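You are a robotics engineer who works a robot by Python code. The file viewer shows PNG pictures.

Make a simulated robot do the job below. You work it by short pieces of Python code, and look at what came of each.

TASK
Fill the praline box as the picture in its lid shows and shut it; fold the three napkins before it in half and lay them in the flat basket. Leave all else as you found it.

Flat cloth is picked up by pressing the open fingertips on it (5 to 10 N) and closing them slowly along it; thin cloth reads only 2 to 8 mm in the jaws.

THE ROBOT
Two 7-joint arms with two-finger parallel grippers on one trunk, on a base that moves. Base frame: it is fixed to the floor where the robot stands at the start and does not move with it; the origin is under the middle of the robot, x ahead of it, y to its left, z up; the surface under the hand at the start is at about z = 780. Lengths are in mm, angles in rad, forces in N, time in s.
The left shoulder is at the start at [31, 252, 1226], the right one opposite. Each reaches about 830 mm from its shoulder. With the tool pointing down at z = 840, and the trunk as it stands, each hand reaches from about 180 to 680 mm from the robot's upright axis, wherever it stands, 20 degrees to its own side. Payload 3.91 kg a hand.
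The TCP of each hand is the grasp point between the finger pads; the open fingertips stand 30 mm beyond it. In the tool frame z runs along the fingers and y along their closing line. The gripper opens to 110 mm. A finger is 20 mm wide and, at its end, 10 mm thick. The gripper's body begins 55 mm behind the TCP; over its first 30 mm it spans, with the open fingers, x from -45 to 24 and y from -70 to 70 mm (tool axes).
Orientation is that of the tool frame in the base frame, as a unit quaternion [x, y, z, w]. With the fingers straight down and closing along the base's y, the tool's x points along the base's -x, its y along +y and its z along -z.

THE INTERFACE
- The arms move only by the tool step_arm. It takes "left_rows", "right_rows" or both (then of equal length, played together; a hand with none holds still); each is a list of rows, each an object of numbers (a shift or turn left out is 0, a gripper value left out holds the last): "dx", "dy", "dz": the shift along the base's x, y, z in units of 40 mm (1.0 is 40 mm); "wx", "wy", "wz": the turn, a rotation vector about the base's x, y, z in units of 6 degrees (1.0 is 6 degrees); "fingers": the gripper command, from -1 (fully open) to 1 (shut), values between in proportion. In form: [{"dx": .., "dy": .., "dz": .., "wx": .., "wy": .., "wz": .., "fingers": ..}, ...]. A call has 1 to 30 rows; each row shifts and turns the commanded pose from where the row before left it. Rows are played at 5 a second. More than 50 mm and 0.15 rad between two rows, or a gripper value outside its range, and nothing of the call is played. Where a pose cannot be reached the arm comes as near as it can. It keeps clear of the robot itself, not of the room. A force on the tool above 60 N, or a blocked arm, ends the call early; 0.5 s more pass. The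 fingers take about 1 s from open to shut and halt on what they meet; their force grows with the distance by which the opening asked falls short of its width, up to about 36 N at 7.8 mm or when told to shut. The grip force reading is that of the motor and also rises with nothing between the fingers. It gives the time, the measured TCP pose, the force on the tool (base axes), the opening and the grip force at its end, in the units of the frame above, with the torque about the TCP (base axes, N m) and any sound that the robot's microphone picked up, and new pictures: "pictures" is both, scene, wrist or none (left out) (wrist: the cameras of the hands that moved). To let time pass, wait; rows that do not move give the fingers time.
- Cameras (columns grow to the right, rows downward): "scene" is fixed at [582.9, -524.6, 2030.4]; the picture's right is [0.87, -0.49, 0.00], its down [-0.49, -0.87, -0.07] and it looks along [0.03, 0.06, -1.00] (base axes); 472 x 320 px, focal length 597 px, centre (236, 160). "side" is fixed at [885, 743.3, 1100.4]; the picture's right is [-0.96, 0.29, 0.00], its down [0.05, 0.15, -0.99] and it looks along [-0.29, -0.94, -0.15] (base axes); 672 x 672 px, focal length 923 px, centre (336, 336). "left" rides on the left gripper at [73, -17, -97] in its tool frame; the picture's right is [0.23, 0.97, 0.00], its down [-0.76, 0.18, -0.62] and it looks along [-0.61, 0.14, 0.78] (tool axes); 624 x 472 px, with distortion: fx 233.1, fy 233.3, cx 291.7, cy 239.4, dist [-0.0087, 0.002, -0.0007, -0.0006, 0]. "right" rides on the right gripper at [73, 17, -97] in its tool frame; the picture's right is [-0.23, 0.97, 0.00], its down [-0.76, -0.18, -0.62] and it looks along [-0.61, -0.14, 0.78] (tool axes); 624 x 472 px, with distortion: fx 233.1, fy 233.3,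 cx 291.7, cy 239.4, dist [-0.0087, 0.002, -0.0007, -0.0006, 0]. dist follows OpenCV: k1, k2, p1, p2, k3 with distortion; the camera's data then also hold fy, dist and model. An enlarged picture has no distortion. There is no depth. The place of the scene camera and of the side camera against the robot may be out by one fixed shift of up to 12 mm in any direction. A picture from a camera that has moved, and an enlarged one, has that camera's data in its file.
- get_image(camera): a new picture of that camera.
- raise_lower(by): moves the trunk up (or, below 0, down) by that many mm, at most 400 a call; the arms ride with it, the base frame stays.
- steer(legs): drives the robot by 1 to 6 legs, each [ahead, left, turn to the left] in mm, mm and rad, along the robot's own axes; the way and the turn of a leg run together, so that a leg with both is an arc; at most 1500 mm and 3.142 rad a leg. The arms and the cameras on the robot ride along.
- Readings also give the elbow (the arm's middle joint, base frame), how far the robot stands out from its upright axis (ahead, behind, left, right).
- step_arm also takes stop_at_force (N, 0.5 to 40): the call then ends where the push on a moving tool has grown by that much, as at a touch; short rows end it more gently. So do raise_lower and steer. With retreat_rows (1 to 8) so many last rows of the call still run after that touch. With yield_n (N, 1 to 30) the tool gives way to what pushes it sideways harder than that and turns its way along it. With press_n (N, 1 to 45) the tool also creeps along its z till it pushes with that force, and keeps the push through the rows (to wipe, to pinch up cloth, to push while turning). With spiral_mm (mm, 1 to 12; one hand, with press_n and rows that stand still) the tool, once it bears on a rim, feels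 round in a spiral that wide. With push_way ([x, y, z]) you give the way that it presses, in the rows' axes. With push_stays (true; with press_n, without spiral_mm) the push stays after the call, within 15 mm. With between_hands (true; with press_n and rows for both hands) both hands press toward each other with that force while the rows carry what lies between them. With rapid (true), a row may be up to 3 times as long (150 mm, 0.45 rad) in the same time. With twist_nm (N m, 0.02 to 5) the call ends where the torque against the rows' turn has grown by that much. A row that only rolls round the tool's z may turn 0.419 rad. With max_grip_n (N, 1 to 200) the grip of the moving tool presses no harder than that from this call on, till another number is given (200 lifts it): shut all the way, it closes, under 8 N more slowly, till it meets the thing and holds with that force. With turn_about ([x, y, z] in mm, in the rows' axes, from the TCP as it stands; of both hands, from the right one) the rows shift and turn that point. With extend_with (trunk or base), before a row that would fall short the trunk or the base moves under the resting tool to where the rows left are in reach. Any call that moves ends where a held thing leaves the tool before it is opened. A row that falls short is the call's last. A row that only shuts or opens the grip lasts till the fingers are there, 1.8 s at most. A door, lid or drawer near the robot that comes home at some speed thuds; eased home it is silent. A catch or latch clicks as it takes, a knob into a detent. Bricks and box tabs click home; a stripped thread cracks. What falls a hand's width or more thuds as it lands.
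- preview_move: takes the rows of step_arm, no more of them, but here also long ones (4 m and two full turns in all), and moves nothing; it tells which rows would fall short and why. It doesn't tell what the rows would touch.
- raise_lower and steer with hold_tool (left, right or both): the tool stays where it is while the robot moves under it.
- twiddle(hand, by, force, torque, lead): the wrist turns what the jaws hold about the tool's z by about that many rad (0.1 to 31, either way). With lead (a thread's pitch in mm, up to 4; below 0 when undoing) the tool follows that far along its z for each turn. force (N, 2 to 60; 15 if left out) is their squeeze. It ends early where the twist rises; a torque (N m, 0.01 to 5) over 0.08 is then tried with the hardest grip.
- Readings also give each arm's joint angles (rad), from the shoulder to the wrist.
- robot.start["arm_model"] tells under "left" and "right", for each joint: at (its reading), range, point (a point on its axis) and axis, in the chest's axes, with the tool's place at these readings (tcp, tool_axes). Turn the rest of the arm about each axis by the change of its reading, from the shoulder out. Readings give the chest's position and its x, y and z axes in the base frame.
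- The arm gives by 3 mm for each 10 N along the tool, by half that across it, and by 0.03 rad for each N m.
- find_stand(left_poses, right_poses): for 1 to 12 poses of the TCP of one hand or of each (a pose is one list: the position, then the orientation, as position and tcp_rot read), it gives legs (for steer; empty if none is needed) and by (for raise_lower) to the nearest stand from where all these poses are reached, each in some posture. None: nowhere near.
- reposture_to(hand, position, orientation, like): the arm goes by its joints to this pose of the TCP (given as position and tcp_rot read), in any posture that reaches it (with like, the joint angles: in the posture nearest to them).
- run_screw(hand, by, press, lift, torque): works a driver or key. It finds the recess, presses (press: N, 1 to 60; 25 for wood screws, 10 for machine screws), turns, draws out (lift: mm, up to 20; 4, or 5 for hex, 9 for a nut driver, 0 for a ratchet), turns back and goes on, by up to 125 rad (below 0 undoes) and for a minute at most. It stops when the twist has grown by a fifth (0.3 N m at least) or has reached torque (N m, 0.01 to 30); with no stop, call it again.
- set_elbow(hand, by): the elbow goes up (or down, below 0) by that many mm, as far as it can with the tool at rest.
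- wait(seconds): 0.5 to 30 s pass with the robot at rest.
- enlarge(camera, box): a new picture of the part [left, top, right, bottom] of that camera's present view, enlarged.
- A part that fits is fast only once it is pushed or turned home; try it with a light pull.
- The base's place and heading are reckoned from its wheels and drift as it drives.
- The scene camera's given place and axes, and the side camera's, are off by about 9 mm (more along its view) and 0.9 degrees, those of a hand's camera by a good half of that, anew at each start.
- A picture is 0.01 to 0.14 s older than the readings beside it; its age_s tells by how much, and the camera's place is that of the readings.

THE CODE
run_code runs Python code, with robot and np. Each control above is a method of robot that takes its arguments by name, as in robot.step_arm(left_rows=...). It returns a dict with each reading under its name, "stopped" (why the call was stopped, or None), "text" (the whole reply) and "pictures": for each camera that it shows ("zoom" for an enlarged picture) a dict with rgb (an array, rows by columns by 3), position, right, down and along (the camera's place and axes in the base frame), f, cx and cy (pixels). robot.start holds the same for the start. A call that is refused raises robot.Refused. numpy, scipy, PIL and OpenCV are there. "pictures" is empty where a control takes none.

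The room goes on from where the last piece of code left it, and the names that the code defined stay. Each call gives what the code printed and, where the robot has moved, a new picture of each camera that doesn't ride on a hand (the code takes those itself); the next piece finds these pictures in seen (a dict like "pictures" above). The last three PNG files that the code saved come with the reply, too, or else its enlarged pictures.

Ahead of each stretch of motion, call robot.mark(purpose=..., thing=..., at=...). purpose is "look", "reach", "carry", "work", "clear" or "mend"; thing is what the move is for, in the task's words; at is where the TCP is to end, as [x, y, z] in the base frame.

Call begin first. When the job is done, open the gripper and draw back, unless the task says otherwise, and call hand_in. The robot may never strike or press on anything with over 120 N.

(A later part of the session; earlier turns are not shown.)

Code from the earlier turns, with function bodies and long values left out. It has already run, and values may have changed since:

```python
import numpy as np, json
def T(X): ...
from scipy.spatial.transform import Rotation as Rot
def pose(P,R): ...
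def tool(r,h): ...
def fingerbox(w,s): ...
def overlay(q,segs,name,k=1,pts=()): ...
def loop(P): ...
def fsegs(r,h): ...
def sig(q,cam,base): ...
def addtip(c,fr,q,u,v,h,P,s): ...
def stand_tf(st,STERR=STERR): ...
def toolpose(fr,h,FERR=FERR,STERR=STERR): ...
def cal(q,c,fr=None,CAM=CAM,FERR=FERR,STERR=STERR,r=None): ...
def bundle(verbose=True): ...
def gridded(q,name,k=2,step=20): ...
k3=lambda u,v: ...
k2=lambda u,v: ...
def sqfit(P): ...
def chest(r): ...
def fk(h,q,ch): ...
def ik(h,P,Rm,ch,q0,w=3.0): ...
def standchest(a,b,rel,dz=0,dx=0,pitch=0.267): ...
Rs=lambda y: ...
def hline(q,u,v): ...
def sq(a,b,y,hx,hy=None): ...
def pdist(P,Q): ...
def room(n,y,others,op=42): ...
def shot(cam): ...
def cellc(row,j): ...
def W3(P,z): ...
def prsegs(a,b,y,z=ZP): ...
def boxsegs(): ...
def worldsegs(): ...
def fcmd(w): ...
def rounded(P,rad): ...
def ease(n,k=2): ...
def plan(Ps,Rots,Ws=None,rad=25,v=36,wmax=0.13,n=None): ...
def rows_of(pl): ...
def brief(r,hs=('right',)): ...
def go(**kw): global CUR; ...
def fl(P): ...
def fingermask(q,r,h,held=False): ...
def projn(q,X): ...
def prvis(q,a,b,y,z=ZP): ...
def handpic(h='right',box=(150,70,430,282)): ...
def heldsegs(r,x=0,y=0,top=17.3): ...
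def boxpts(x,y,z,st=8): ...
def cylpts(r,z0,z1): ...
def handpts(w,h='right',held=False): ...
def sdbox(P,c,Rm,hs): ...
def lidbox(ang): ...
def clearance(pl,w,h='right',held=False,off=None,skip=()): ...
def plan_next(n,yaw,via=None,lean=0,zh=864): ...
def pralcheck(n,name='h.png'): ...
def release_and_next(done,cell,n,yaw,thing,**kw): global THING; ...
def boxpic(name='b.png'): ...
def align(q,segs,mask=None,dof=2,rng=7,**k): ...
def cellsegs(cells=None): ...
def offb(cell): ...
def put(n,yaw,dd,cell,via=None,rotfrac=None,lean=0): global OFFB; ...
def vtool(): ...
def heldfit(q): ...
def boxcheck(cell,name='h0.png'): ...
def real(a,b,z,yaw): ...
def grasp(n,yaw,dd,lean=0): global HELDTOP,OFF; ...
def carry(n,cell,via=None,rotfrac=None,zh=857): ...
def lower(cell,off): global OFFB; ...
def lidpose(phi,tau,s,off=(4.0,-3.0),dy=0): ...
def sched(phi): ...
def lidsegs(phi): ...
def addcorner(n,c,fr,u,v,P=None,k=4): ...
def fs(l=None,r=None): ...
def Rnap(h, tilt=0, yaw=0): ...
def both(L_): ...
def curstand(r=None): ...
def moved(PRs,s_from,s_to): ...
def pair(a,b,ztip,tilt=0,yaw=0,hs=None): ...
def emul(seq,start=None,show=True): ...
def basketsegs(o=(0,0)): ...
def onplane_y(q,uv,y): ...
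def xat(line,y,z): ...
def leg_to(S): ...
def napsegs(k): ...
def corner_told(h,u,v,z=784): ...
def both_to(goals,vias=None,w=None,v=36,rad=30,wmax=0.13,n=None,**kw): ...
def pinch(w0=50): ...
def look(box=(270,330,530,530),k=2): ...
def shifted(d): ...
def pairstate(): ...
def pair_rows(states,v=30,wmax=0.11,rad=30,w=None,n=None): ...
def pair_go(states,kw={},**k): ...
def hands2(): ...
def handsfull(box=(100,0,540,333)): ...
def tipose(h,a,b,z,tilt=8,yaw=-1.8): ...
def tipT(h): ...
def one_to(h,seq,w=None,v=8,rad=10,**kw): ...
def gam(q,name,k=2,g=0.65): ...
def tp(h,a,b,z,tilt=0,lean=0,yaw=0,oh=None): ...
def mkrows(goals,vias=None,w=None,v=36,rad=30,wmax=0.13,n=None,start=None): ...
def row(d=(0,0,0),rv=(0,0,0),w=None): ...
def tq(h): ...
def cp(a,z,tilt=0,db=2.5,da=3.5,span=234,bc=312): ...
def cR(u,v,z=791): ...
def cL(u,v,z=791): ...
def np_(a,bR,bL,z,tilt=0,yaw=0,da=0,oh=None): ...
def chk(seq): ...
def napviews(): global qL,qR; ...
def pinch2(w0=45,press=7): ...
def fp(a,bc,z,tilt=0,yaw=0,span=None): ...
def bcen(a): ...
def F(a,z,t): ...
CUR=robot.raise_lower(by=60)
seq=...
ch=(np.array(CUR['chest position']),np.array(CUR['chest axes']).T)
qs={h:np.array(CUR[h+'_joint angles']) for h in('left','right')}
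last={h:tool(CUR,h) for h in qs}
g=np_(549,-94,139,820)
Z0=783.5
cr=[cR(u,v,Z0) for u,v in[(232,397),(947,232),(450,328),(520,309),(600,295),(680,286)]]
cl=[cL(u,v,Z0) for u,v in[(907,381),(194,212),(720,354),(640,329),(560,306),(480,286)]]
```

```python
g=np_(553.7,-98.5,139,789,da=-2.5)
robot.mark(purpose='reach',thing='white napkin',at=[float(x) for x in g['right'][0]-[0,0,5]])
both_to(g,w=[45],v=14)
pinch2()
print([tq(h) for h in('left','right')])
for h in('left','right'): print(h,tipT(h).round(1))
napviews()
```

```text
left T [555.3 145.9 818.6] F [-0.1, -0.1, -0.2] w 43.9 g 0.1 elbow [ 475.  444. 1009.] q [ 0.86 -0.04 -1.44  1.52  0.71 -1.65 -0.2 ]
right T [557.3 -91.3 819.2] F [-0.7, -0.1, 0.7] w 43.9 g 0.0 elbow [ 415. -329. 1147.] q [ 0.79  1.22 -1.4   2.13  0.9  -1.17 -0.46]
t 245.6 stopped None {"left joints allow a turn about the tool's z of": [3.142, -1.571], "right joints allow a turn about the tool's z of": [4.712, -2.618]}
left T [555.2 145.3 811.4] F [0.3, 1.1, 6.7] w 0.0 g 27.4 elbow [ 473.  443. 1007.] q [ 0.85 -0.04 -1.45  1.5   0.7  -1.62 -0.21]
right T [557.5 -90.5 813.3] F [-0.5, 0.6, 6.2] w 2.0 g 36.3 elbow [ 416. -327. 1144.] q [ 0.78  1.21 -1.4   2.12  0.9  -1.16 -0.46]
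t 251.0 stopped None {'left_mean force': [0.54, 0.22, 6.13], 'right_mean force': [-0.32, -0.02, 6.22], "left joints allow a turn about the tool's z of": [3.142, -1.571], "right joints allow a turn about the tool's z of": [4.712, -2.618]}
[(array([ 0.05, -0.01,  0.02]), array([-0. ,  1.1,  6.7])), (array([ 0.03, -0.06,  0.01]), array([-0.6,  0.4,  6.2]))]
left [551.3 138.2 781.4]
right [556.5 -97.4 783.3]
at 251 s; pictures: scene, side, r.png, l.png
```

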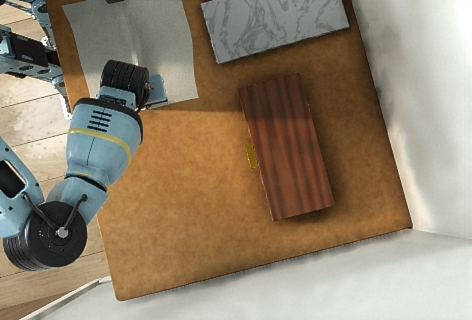

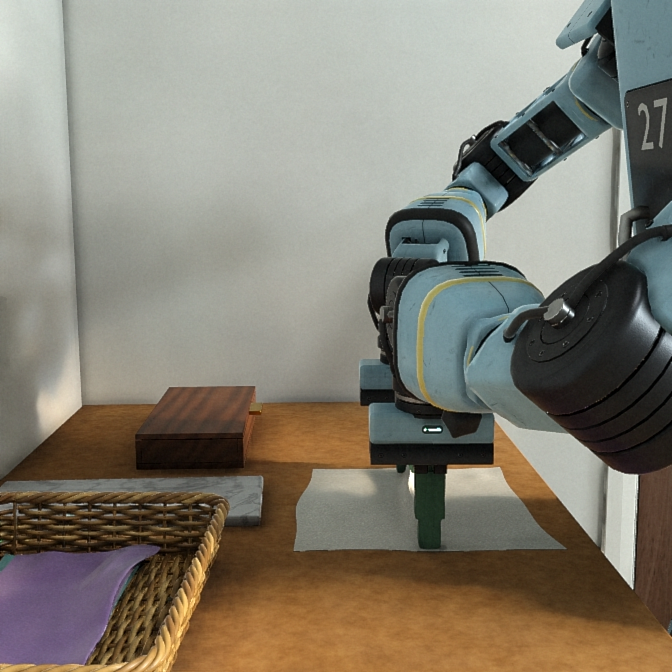

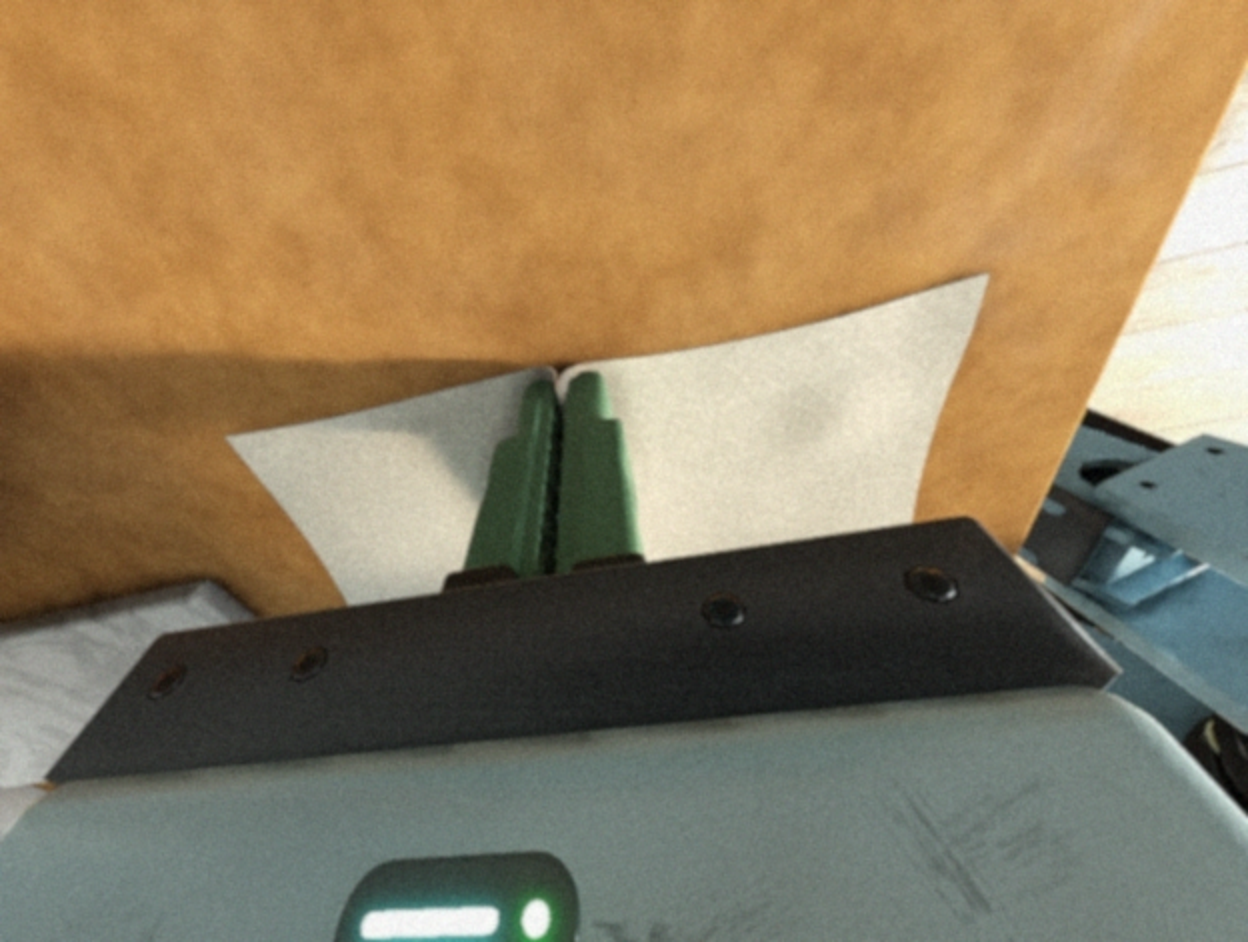

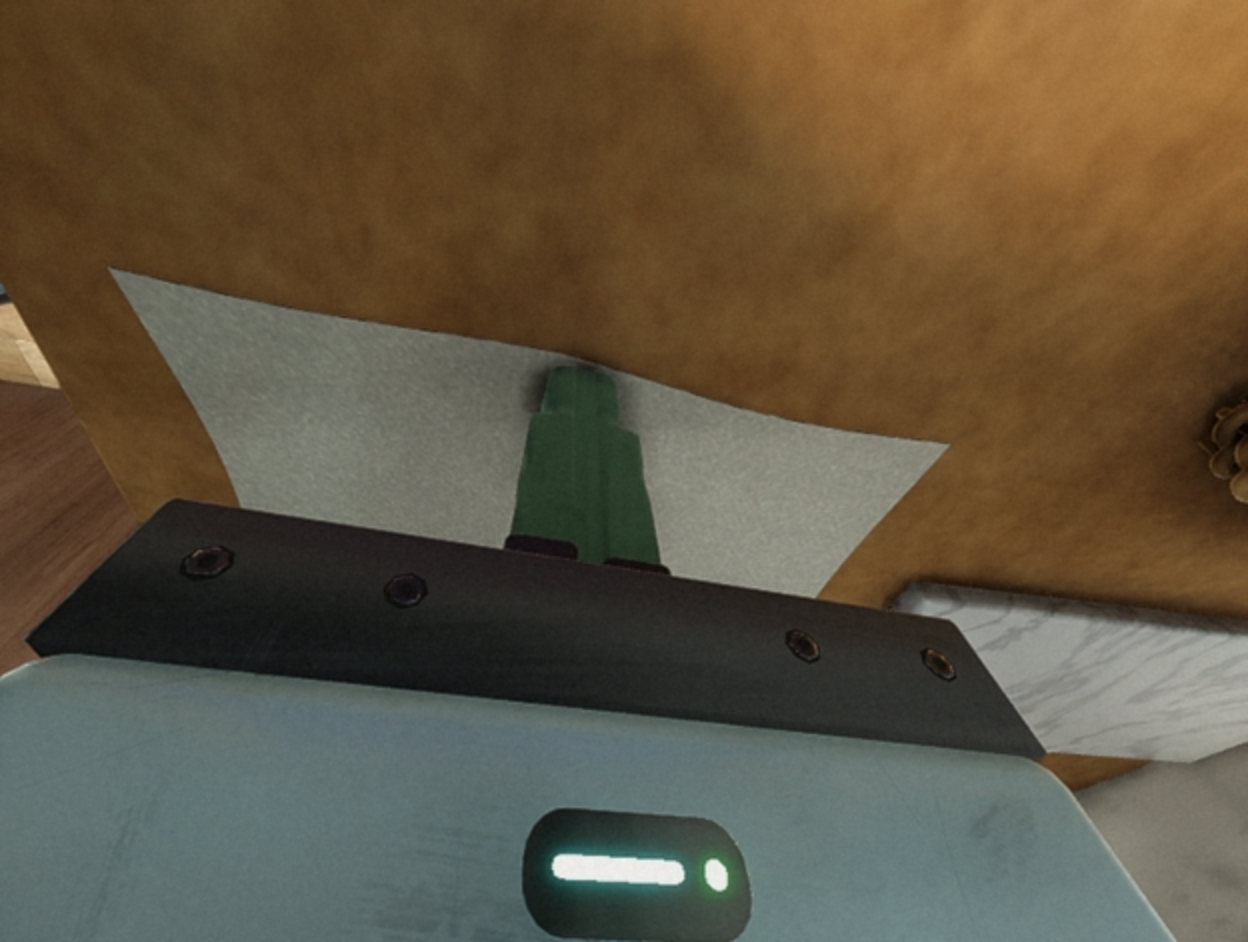

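```python
cl=[cL(u,v,781) for u,v in[(950,445),(108,267),(640,380),(540,350)]]; print('L',cl,(cl[0][0]+cl[1][0])/2)
cr=[cR(u,v,783) for u,v in[(226,437),(989,273)]]; print('R',cr)
am=(cl[0][0]+cl[1][0])/2
robot.mark(purpose='mend',thing='white napkin',at=[float(x) for x in tool(CUR,'left')[0]])
go(left_rows=[row((0,0,6)),row((0,0,1),w=20),row(((am-551.3)/2,0,0),w=38),row(((am-551.3)/2,0,0),w=52),row((0,0,-2),w=52)])
go(left_rows=[row(w=52)]*5,press_n=8)
print([tq(h) for h in('left','right')]); print(tipT('left').round(1),T(tool(CUR,'left')[1].apply([0,0,1])).round(3))
qL=cal(robot.enlarge(camera='left',box=[190,110,400,268])['pictures']['zoom'],'left',r=CUR); gam(qL,'l.png',2,0.7)
q2=cal(robot.enlarge(camera='side',box=[340,430,500,590])['pictures']['zoom'],'side'); gam(q2,'s.png',1,0.8)
```

```text
L [array([677.1, 150.1, 781. ]), array([427.3, 148.9, 781. ]), array([569.2, 149.4, 781. ]), array([538.4, 151.9, 781. ])] 552.2
R [array([ 667.7, -110.6,  783. ]), array([ 446.1, -110.9,  783. ])]
left T [555.9 146.1 813.5] F [-0.1, 0.0, -0.1] w 51.5 g 0.0 elbow [ 474.  443. 1008.] q [ 0.85 -0.04 -1.44  1.5   0.7  -1.63 -0.21]
t 252.7 stopped None {"left joints allow a turn about the tool's z of": [3.142, -1.571]}
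left T [555.8 146.3 811.5] F [-0.3, 1.5, 7.5] w 51.5 g 0.1 elbow [ 473.  443. 1007.] q [ 0.85 -0.04 -1.45  1.5   0.7  -1.63 -0.21]
t 253.9 stopped None {'left_mean force': [-0.59, 1.71, 7.34], 'right_mean force': [-0.33, 0.41, 6.47], "left joints allow a turn about the tool's z of": [3.142, -1.571]}
[(array([ 0.05, -0.14,  0.05]), array([-0.7,  1.4,  7.5])), (array([ 0.03, -0.07,  0.01]), array([-0.2,  0.3,  7.3]))]
[551.9 139.3 781.5] [ 0.  0. -1.]
at 254 s; pictures: scene, side, l.png, s.png
```

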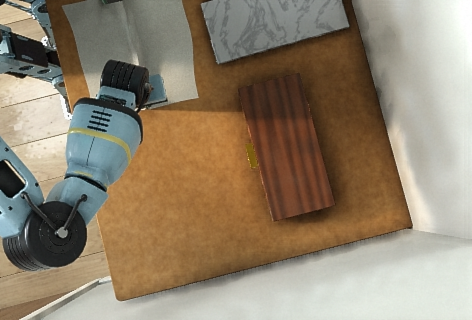

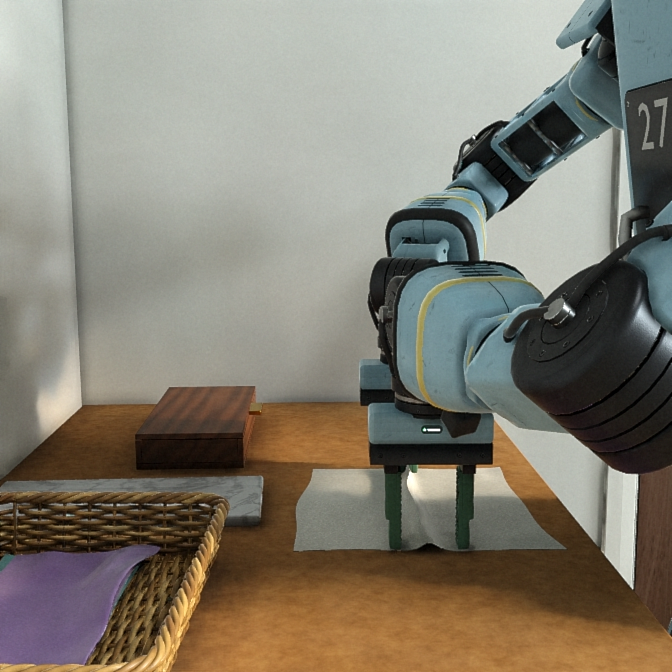

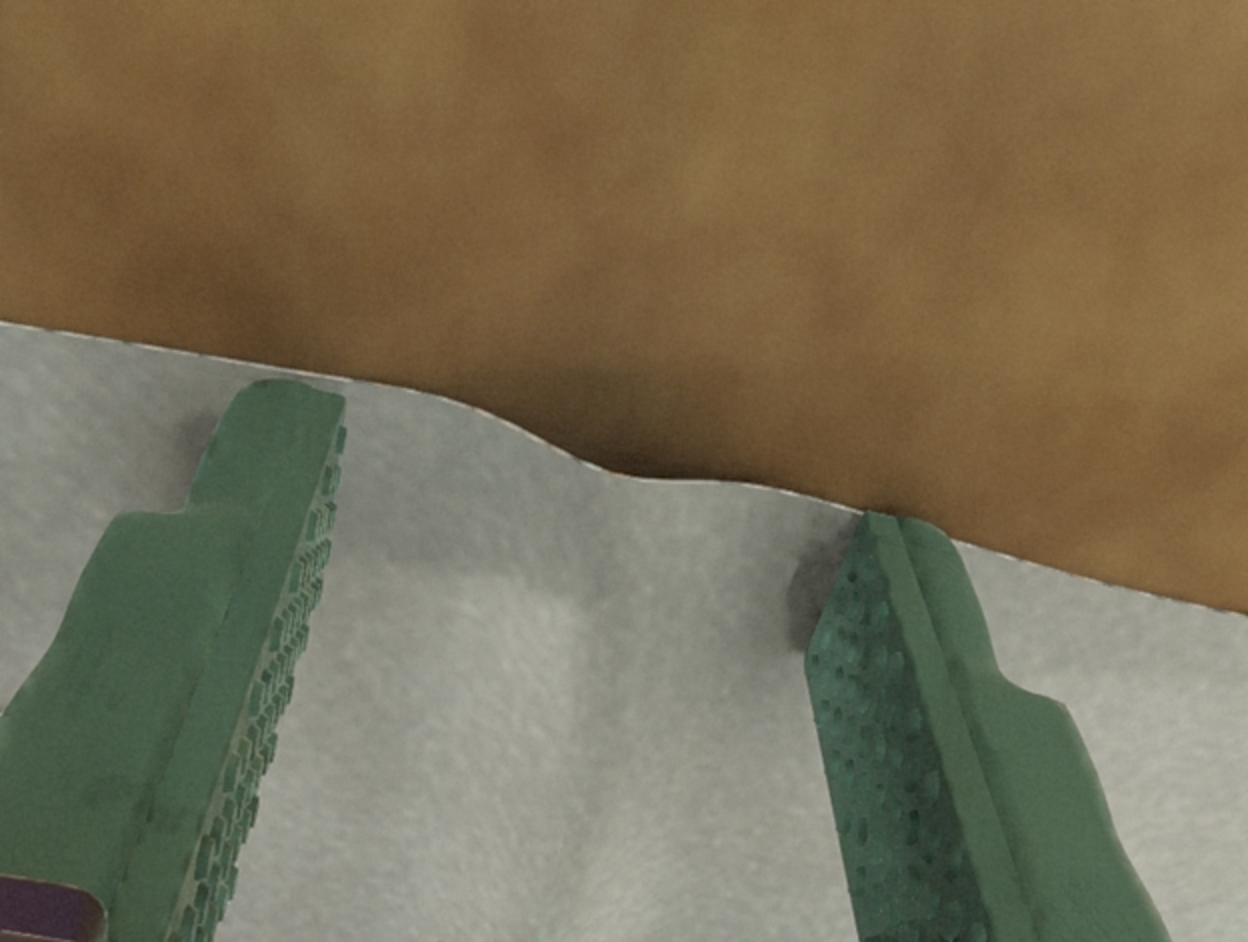

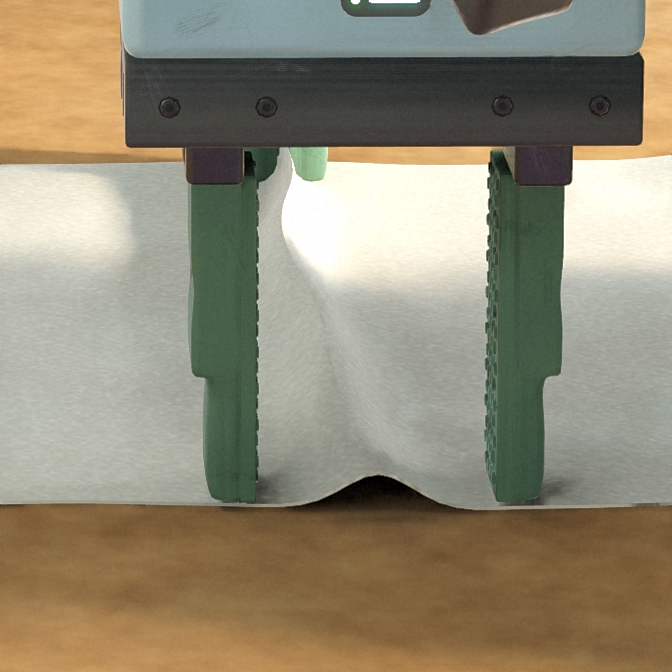

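```python
robot.mark(purpose='reach',thing='white napkin',at=[float(x) for x in tool(CUR,'left')[0]])
rows=[row((0,0,0),(0,-0.15,0),w=48)]+[row(w=w) for w in np.arange(44,4,-4.)]+[row(w=0)]*2
go(left_rows=rows,press_n=7)
print([tq(h) for h in('left','right')]); print(tipT('left').round(1),tipT('right').round(1))
napviews()
```

```text
left T [556.2 145.6 811.4] F [1.2, 0.7, 7.1] w 2.3 g 21.2 elbow [ 473.  443. 1007.] q [ 0.85 -0.04 -1.45  1.5   0.69 -1.62 -0.21]
t 258.9 stopped None {'left_mean force': [-0.53, 0.68, 6.86], 'right_mean force': [-0.44, 0.65, 6.3], "left joints allow a turn about the tool's z of": [3.142, -1.571]}
[(array([0.08, 0.02, 0.03]), array([1. , 1. , 7.1])), (array([ 0.03, -0.04,  0.01]), array([-0.6,  0.4,  6.4]))]
[552.4 138.5 781.4] [556.4 -97.5 783.3]
at 259 s; pictures: scene, side, r.png, l.png
```

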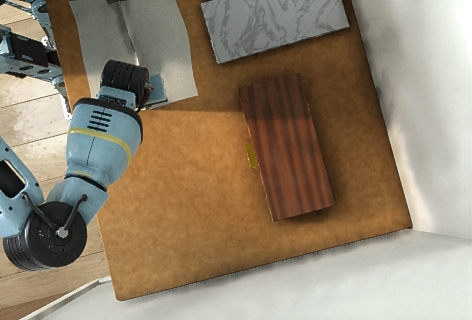

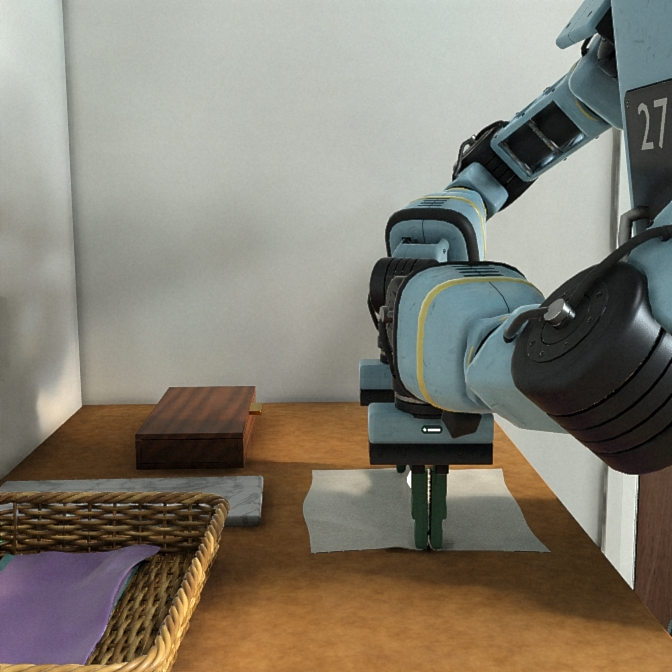

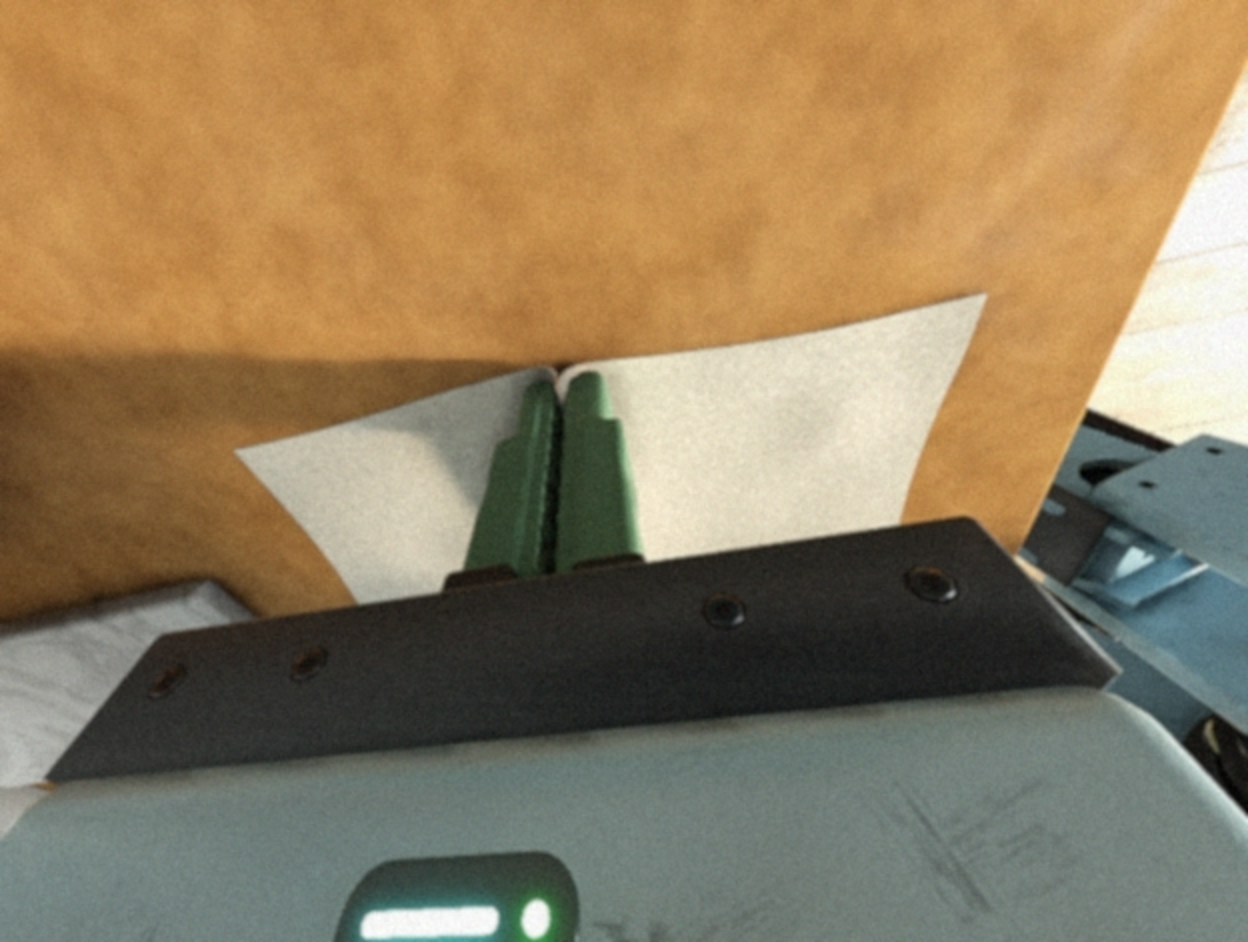

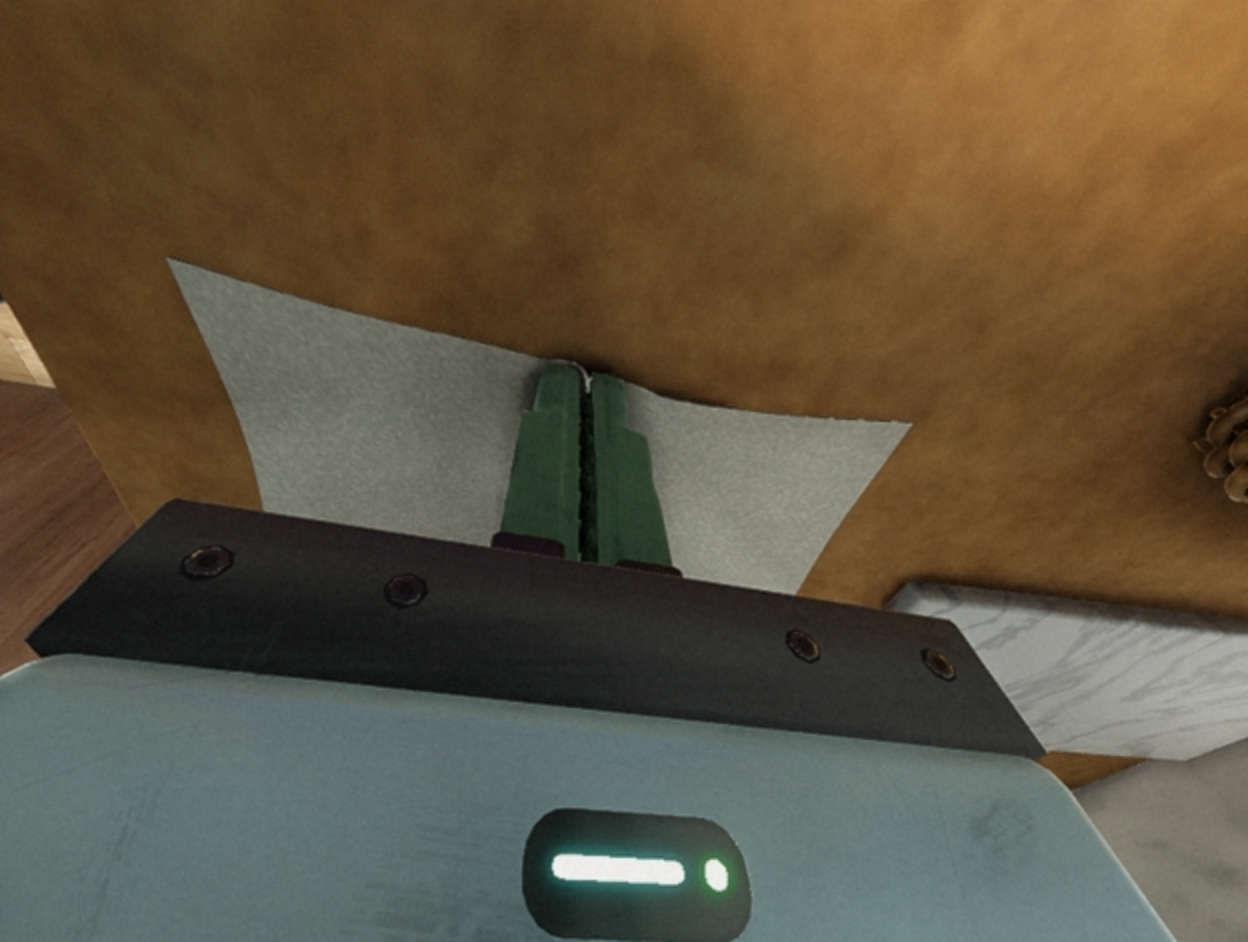

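```python
print('R',[cR(u,v,783) for u,v in[(235,450),(987,293)]],'L',[cL(u,v,781) for u,v in[(912,423),(166,257)]])
SP=236.3
g=fp(700,240,977,20,-0.6)
robot.mark(purpose='work',thing='white napkin',at=[float(x) for x in g['right'][0]])
rows=mkrows(g,[fp(556,20.5,897,0,0.9),fp(610,100,958,6,0.5)],v=24,rad=35)
for k in rows:
    for r_ in rows[k]: r_['fingers']=1.0
pv=robot.preview_move(**rows)['text']; print(len(rows['left_rows']),pv); assert 'every row' in pv
go(**rows)
print([tq(h) for h in('left','right')])
qL,qR=handsfull((120,20,520,320))
q2=cal(robot.enlarge(camera='side',box=[100,280,492,672])['pictures']['zoom'],'side'); gam(q2,'s.png',2,0.8)
```

```text
R [array([ 668.3, -105.5,  783. ]), array([ 445. , -105.7,  783. ])] L [array([660.3, 154.8, 781. ]), array([443.5, 154.8, 781. ])]
19 every row is in reach
left T [ 694.7  365.7 1002.1] F [0.4, -1.0, -0.2] w 2.3 g 21.5 elbow [ 515.  651. 1163.] q [ 1.37  0.59 -1.41  1.99  0.97 -1.55 -0.31]
right T [ 690.2  128.8 1003.3] F [-0.6, 0.0, 0.7] w 2.0 g 35.4 elbow [ 577. -171. 1131.] q [ 1.24  0.59 -1.28  2.09  0.88 -1.74 -0.12]
t 263.1 stopped None {"left joints allow a turn about the tool's z of": [2.967, -3.84], "right joints allow a turn about the tool's z of": [3.316, -3.142]}
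[(array([0.09, 0.07, 0.04]), array([ 0.7, -0.8, -0.2])), (array([ 0.03, -0.01,  0.  ]), array([-0.6, -0.2,  0.7]))]
at 264 s; pictures: scene, side, r.png, l.png, s.png
```

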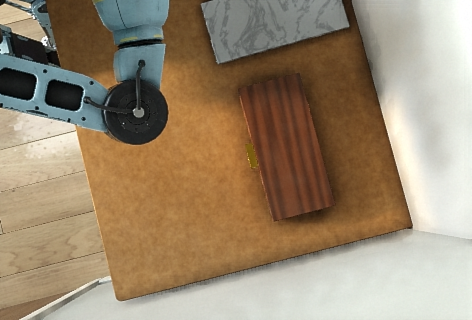

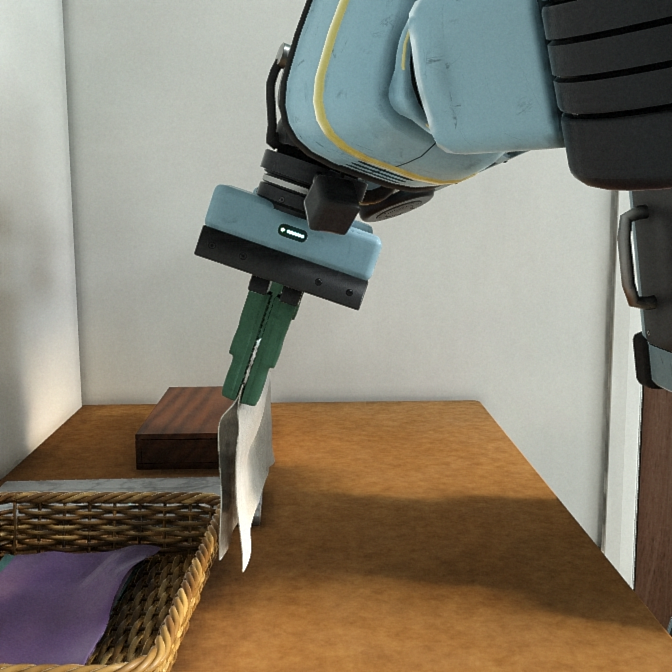

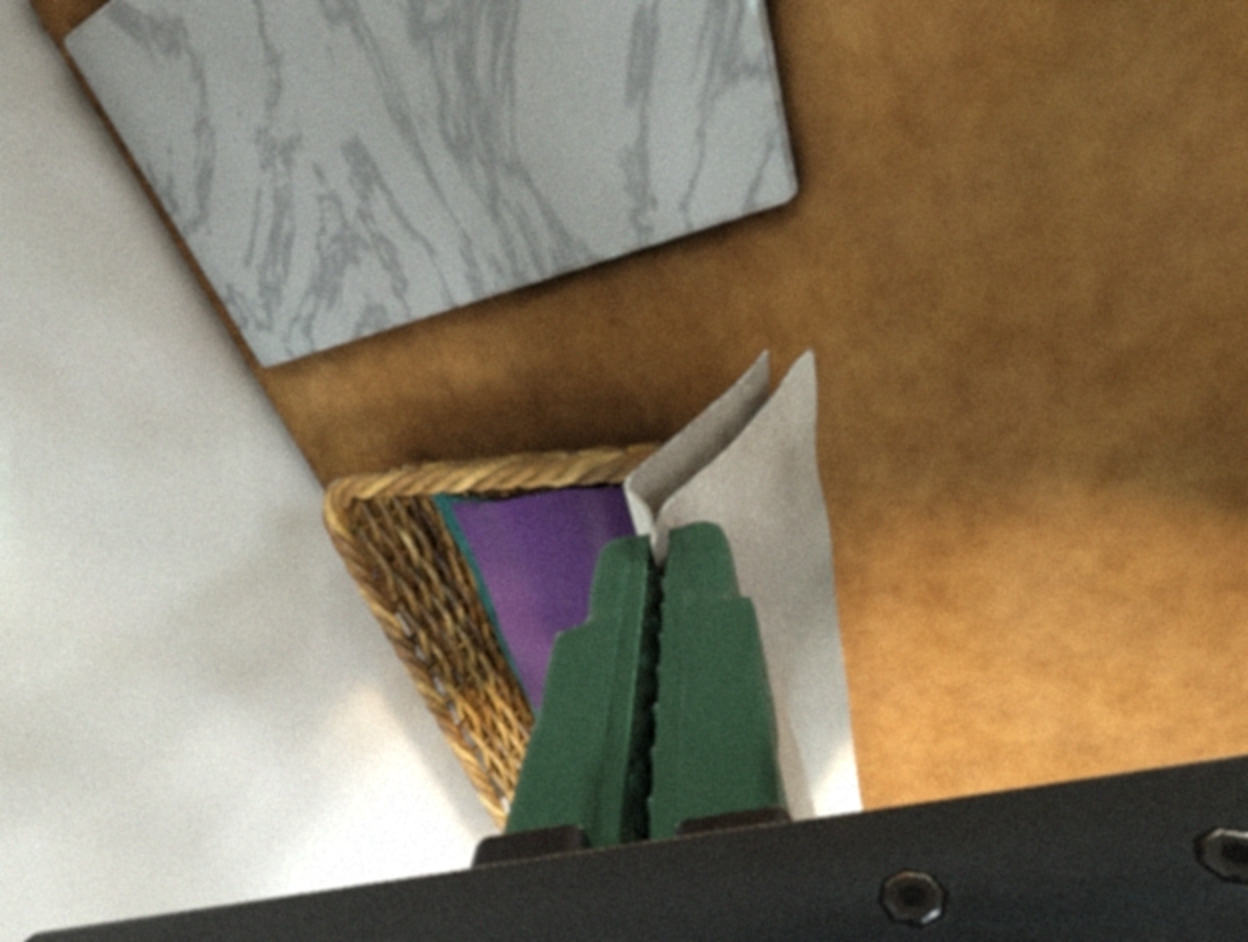

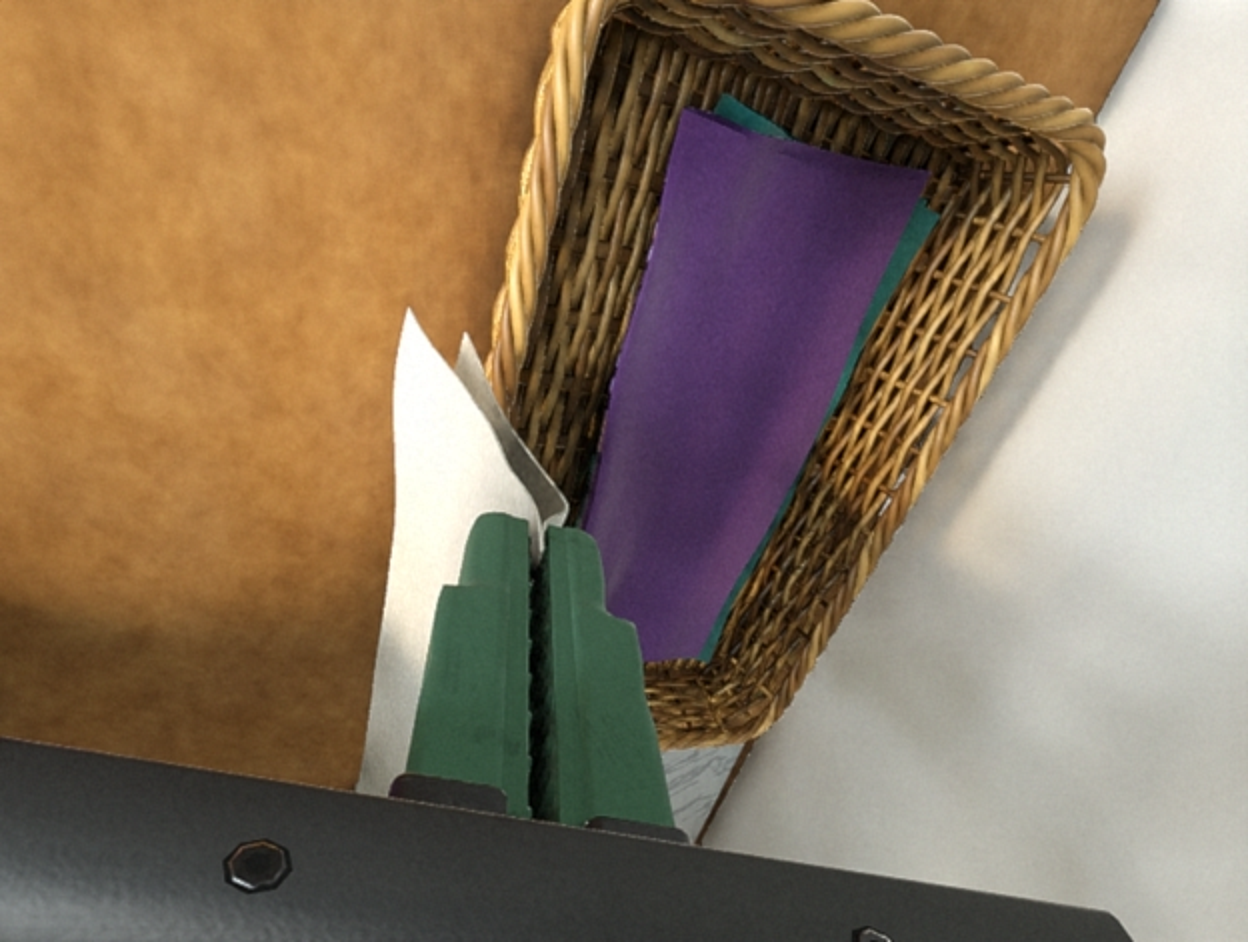

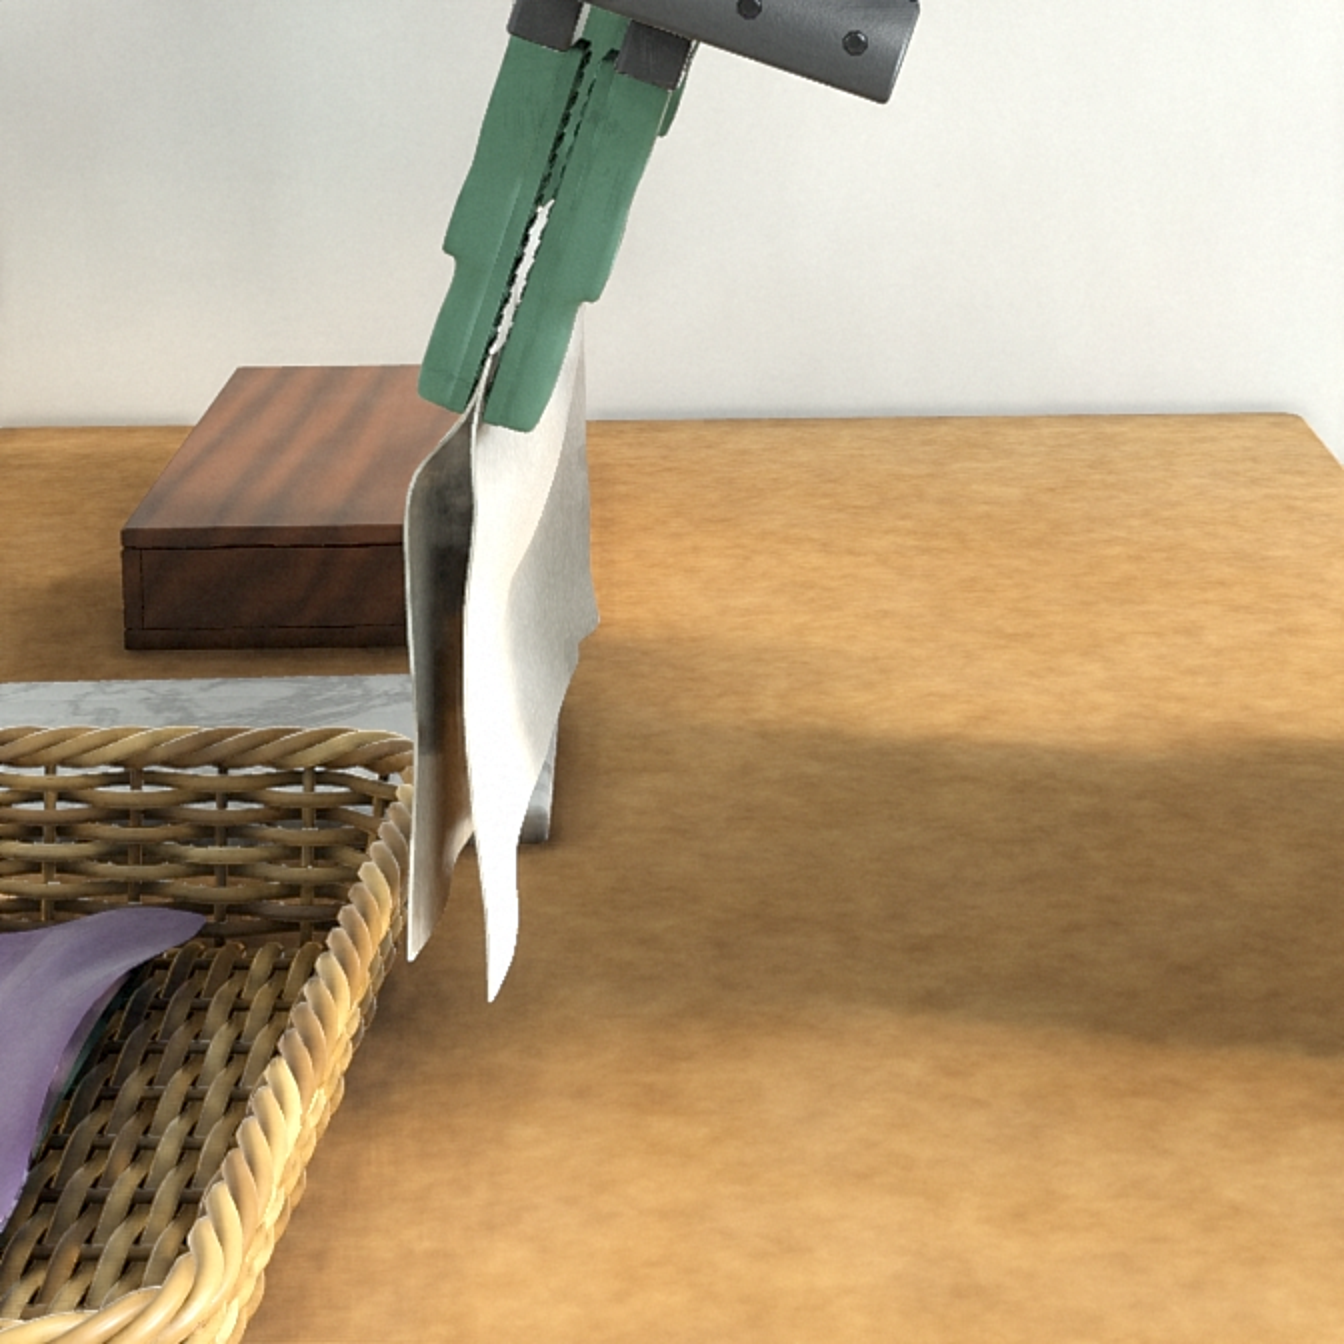

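```python
robot.mark(purpose='carry',thing='white napkin',at=[float(x) for x in F(811,818,30)['right'][0]])
both_to(F(931,922,35),[fp(800,303,974,28,-1.5),fp(896,bcen(896),958,33,-1.8)],v=24,rad=40)
print([tq(h) for h in('left','right')])
qL,qR=handsfull((70,20,520,360))
```

```text
left T [921.7 432.5 946.5] F [0.3, -1.0, -0.3] w 2.0 g 35.6 elbow [ 546.  583. 1148.] q [ 1.35  0.36 -1.39  1.06  0.86 -0.96 -0.85]
right T [911.2 196.4 946.2] F [-0.6, 0.1, 0.7] w 2.0 g 36.0 elbow [ 608.  -39. 1131.] q [ 1.31  0.18 -1.35  1.1   0.6  -1.21 -0.44]
t 266.9 stopped None {"left joints allow a turn about the tool's z of": [2.269, -4.712], "right joints allow a turn about the tool's z of": [4.014, -2.793]}
[(array([0.08, 0.05, 0.07]), array([ 0.6, -0.9, -0.3])), (array([0.01, 0.03, 0.  ]), array([-0.6, -0.1,  0.7]))]
at 268 s; pictures: scene, side, r.png, l.png
```

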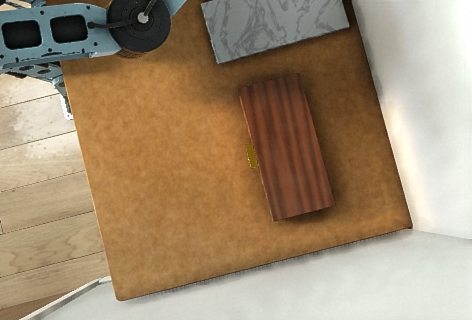

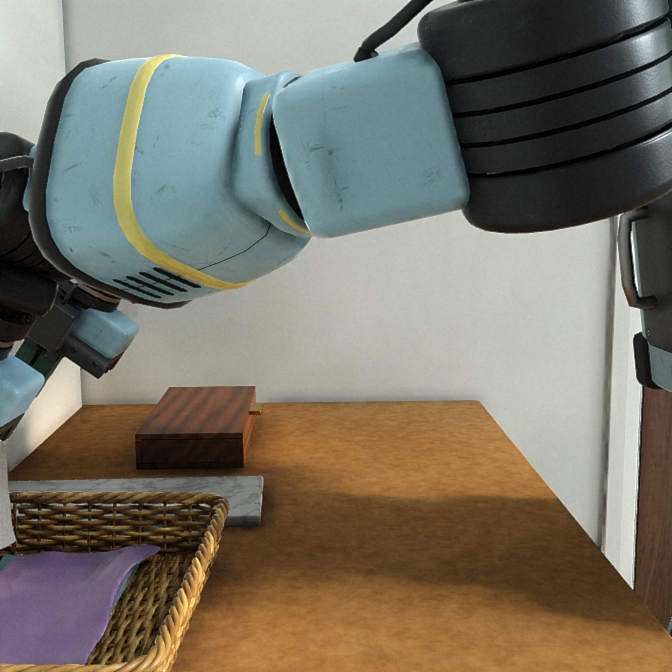

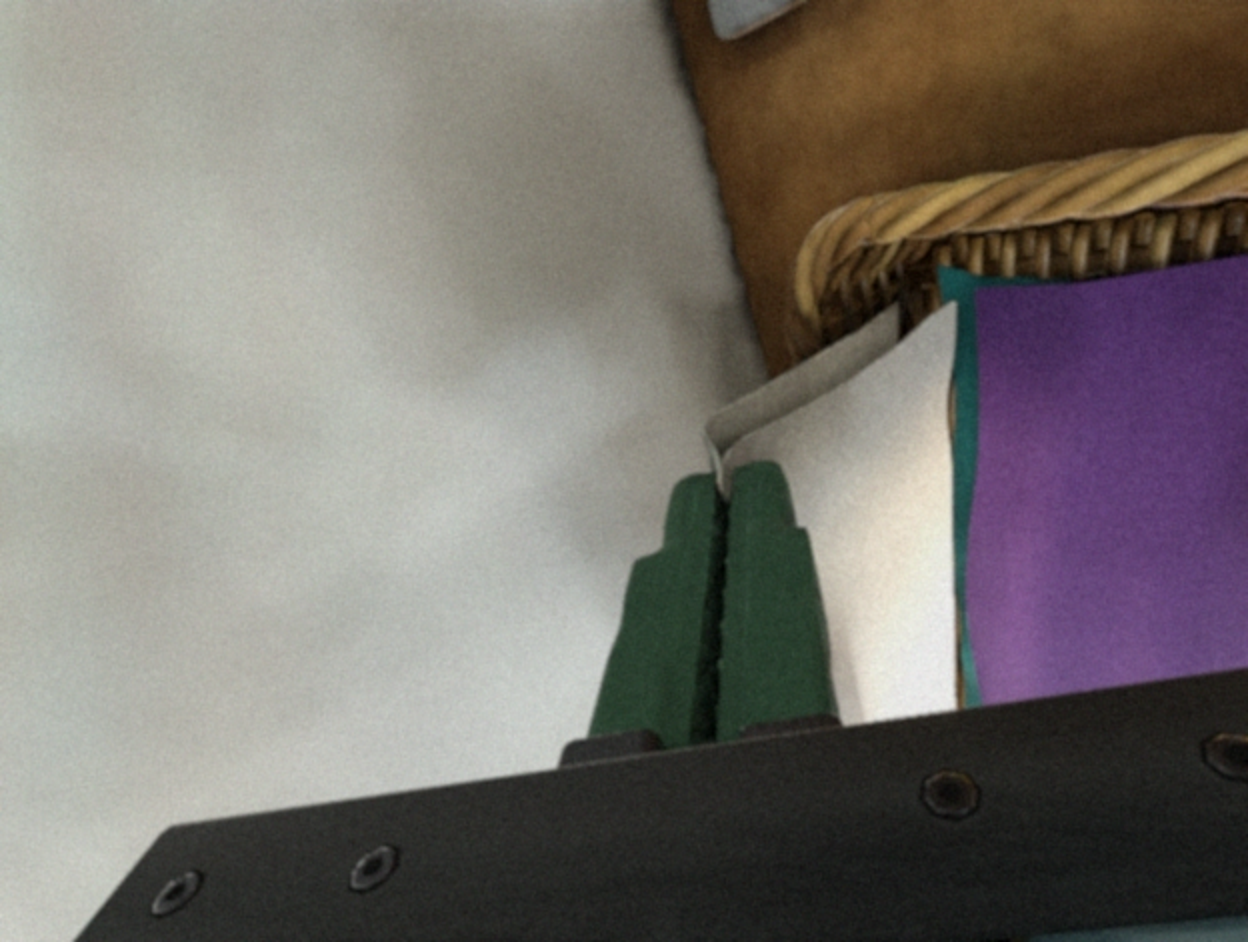

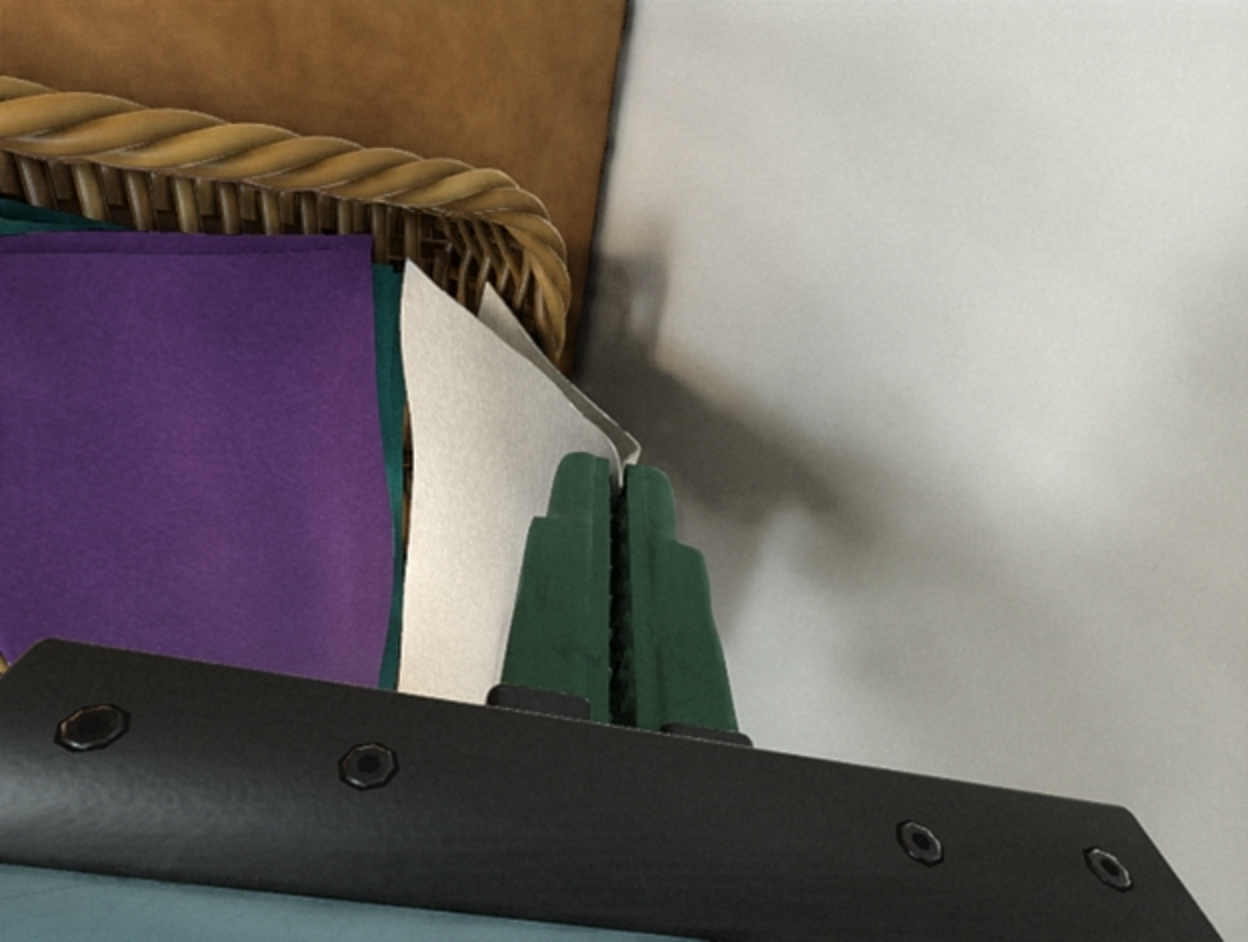

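```python
print(cR(955,301,810),cL(408,258,813),'purple',cR(975,289,798),cL(372,234,798),cL(372,250,799))
both_to(F(851,865,32),[F(921,907,35),F(890,892,35)],v=10,rad=12)
print([tq(h) for h in('left','right')])
qL,qR=handsfull((70,20,520,360))
```

```text
[923.3 183.4 810. ] [932.8 444.  813. ] purple [921.7 183.8 798. ] [927.4 446.  798. ] [927.  441.9 799. ]
left T [842.8 435.5 890.3] F [0.7, -1.0, 0.0] w 2.0 g 36.0 elbow [ 510.  629. 1121.] q [ 1.24  0.52 -1.45  1.38  0.74 -0.99 -0.65]
right T [831.9 198.3 890.7] F [-0.4, 0.5, 0.5] w 2.0 g 36.2 elbow [ 588.  -69. 1096.] q [ 1.19  0.27 -1.42  1.36  0.54 -1.29 -0.26]
t 270.5 stopped None {"left joints allow a turn about the tool's z of": [2.967, -4.712], "right joints allow a turn about the tool's z of": [3.84, -3.316]}
[(array([0.07, 0.11, 0.05]), array([ 1. , -0.8,  0. ])), (array([-0.02,  0.  , -0.03]), array([-0.5,  0.4,  0.5]))]
at 271 s; pictures: scene, side, r.png, l.png
```

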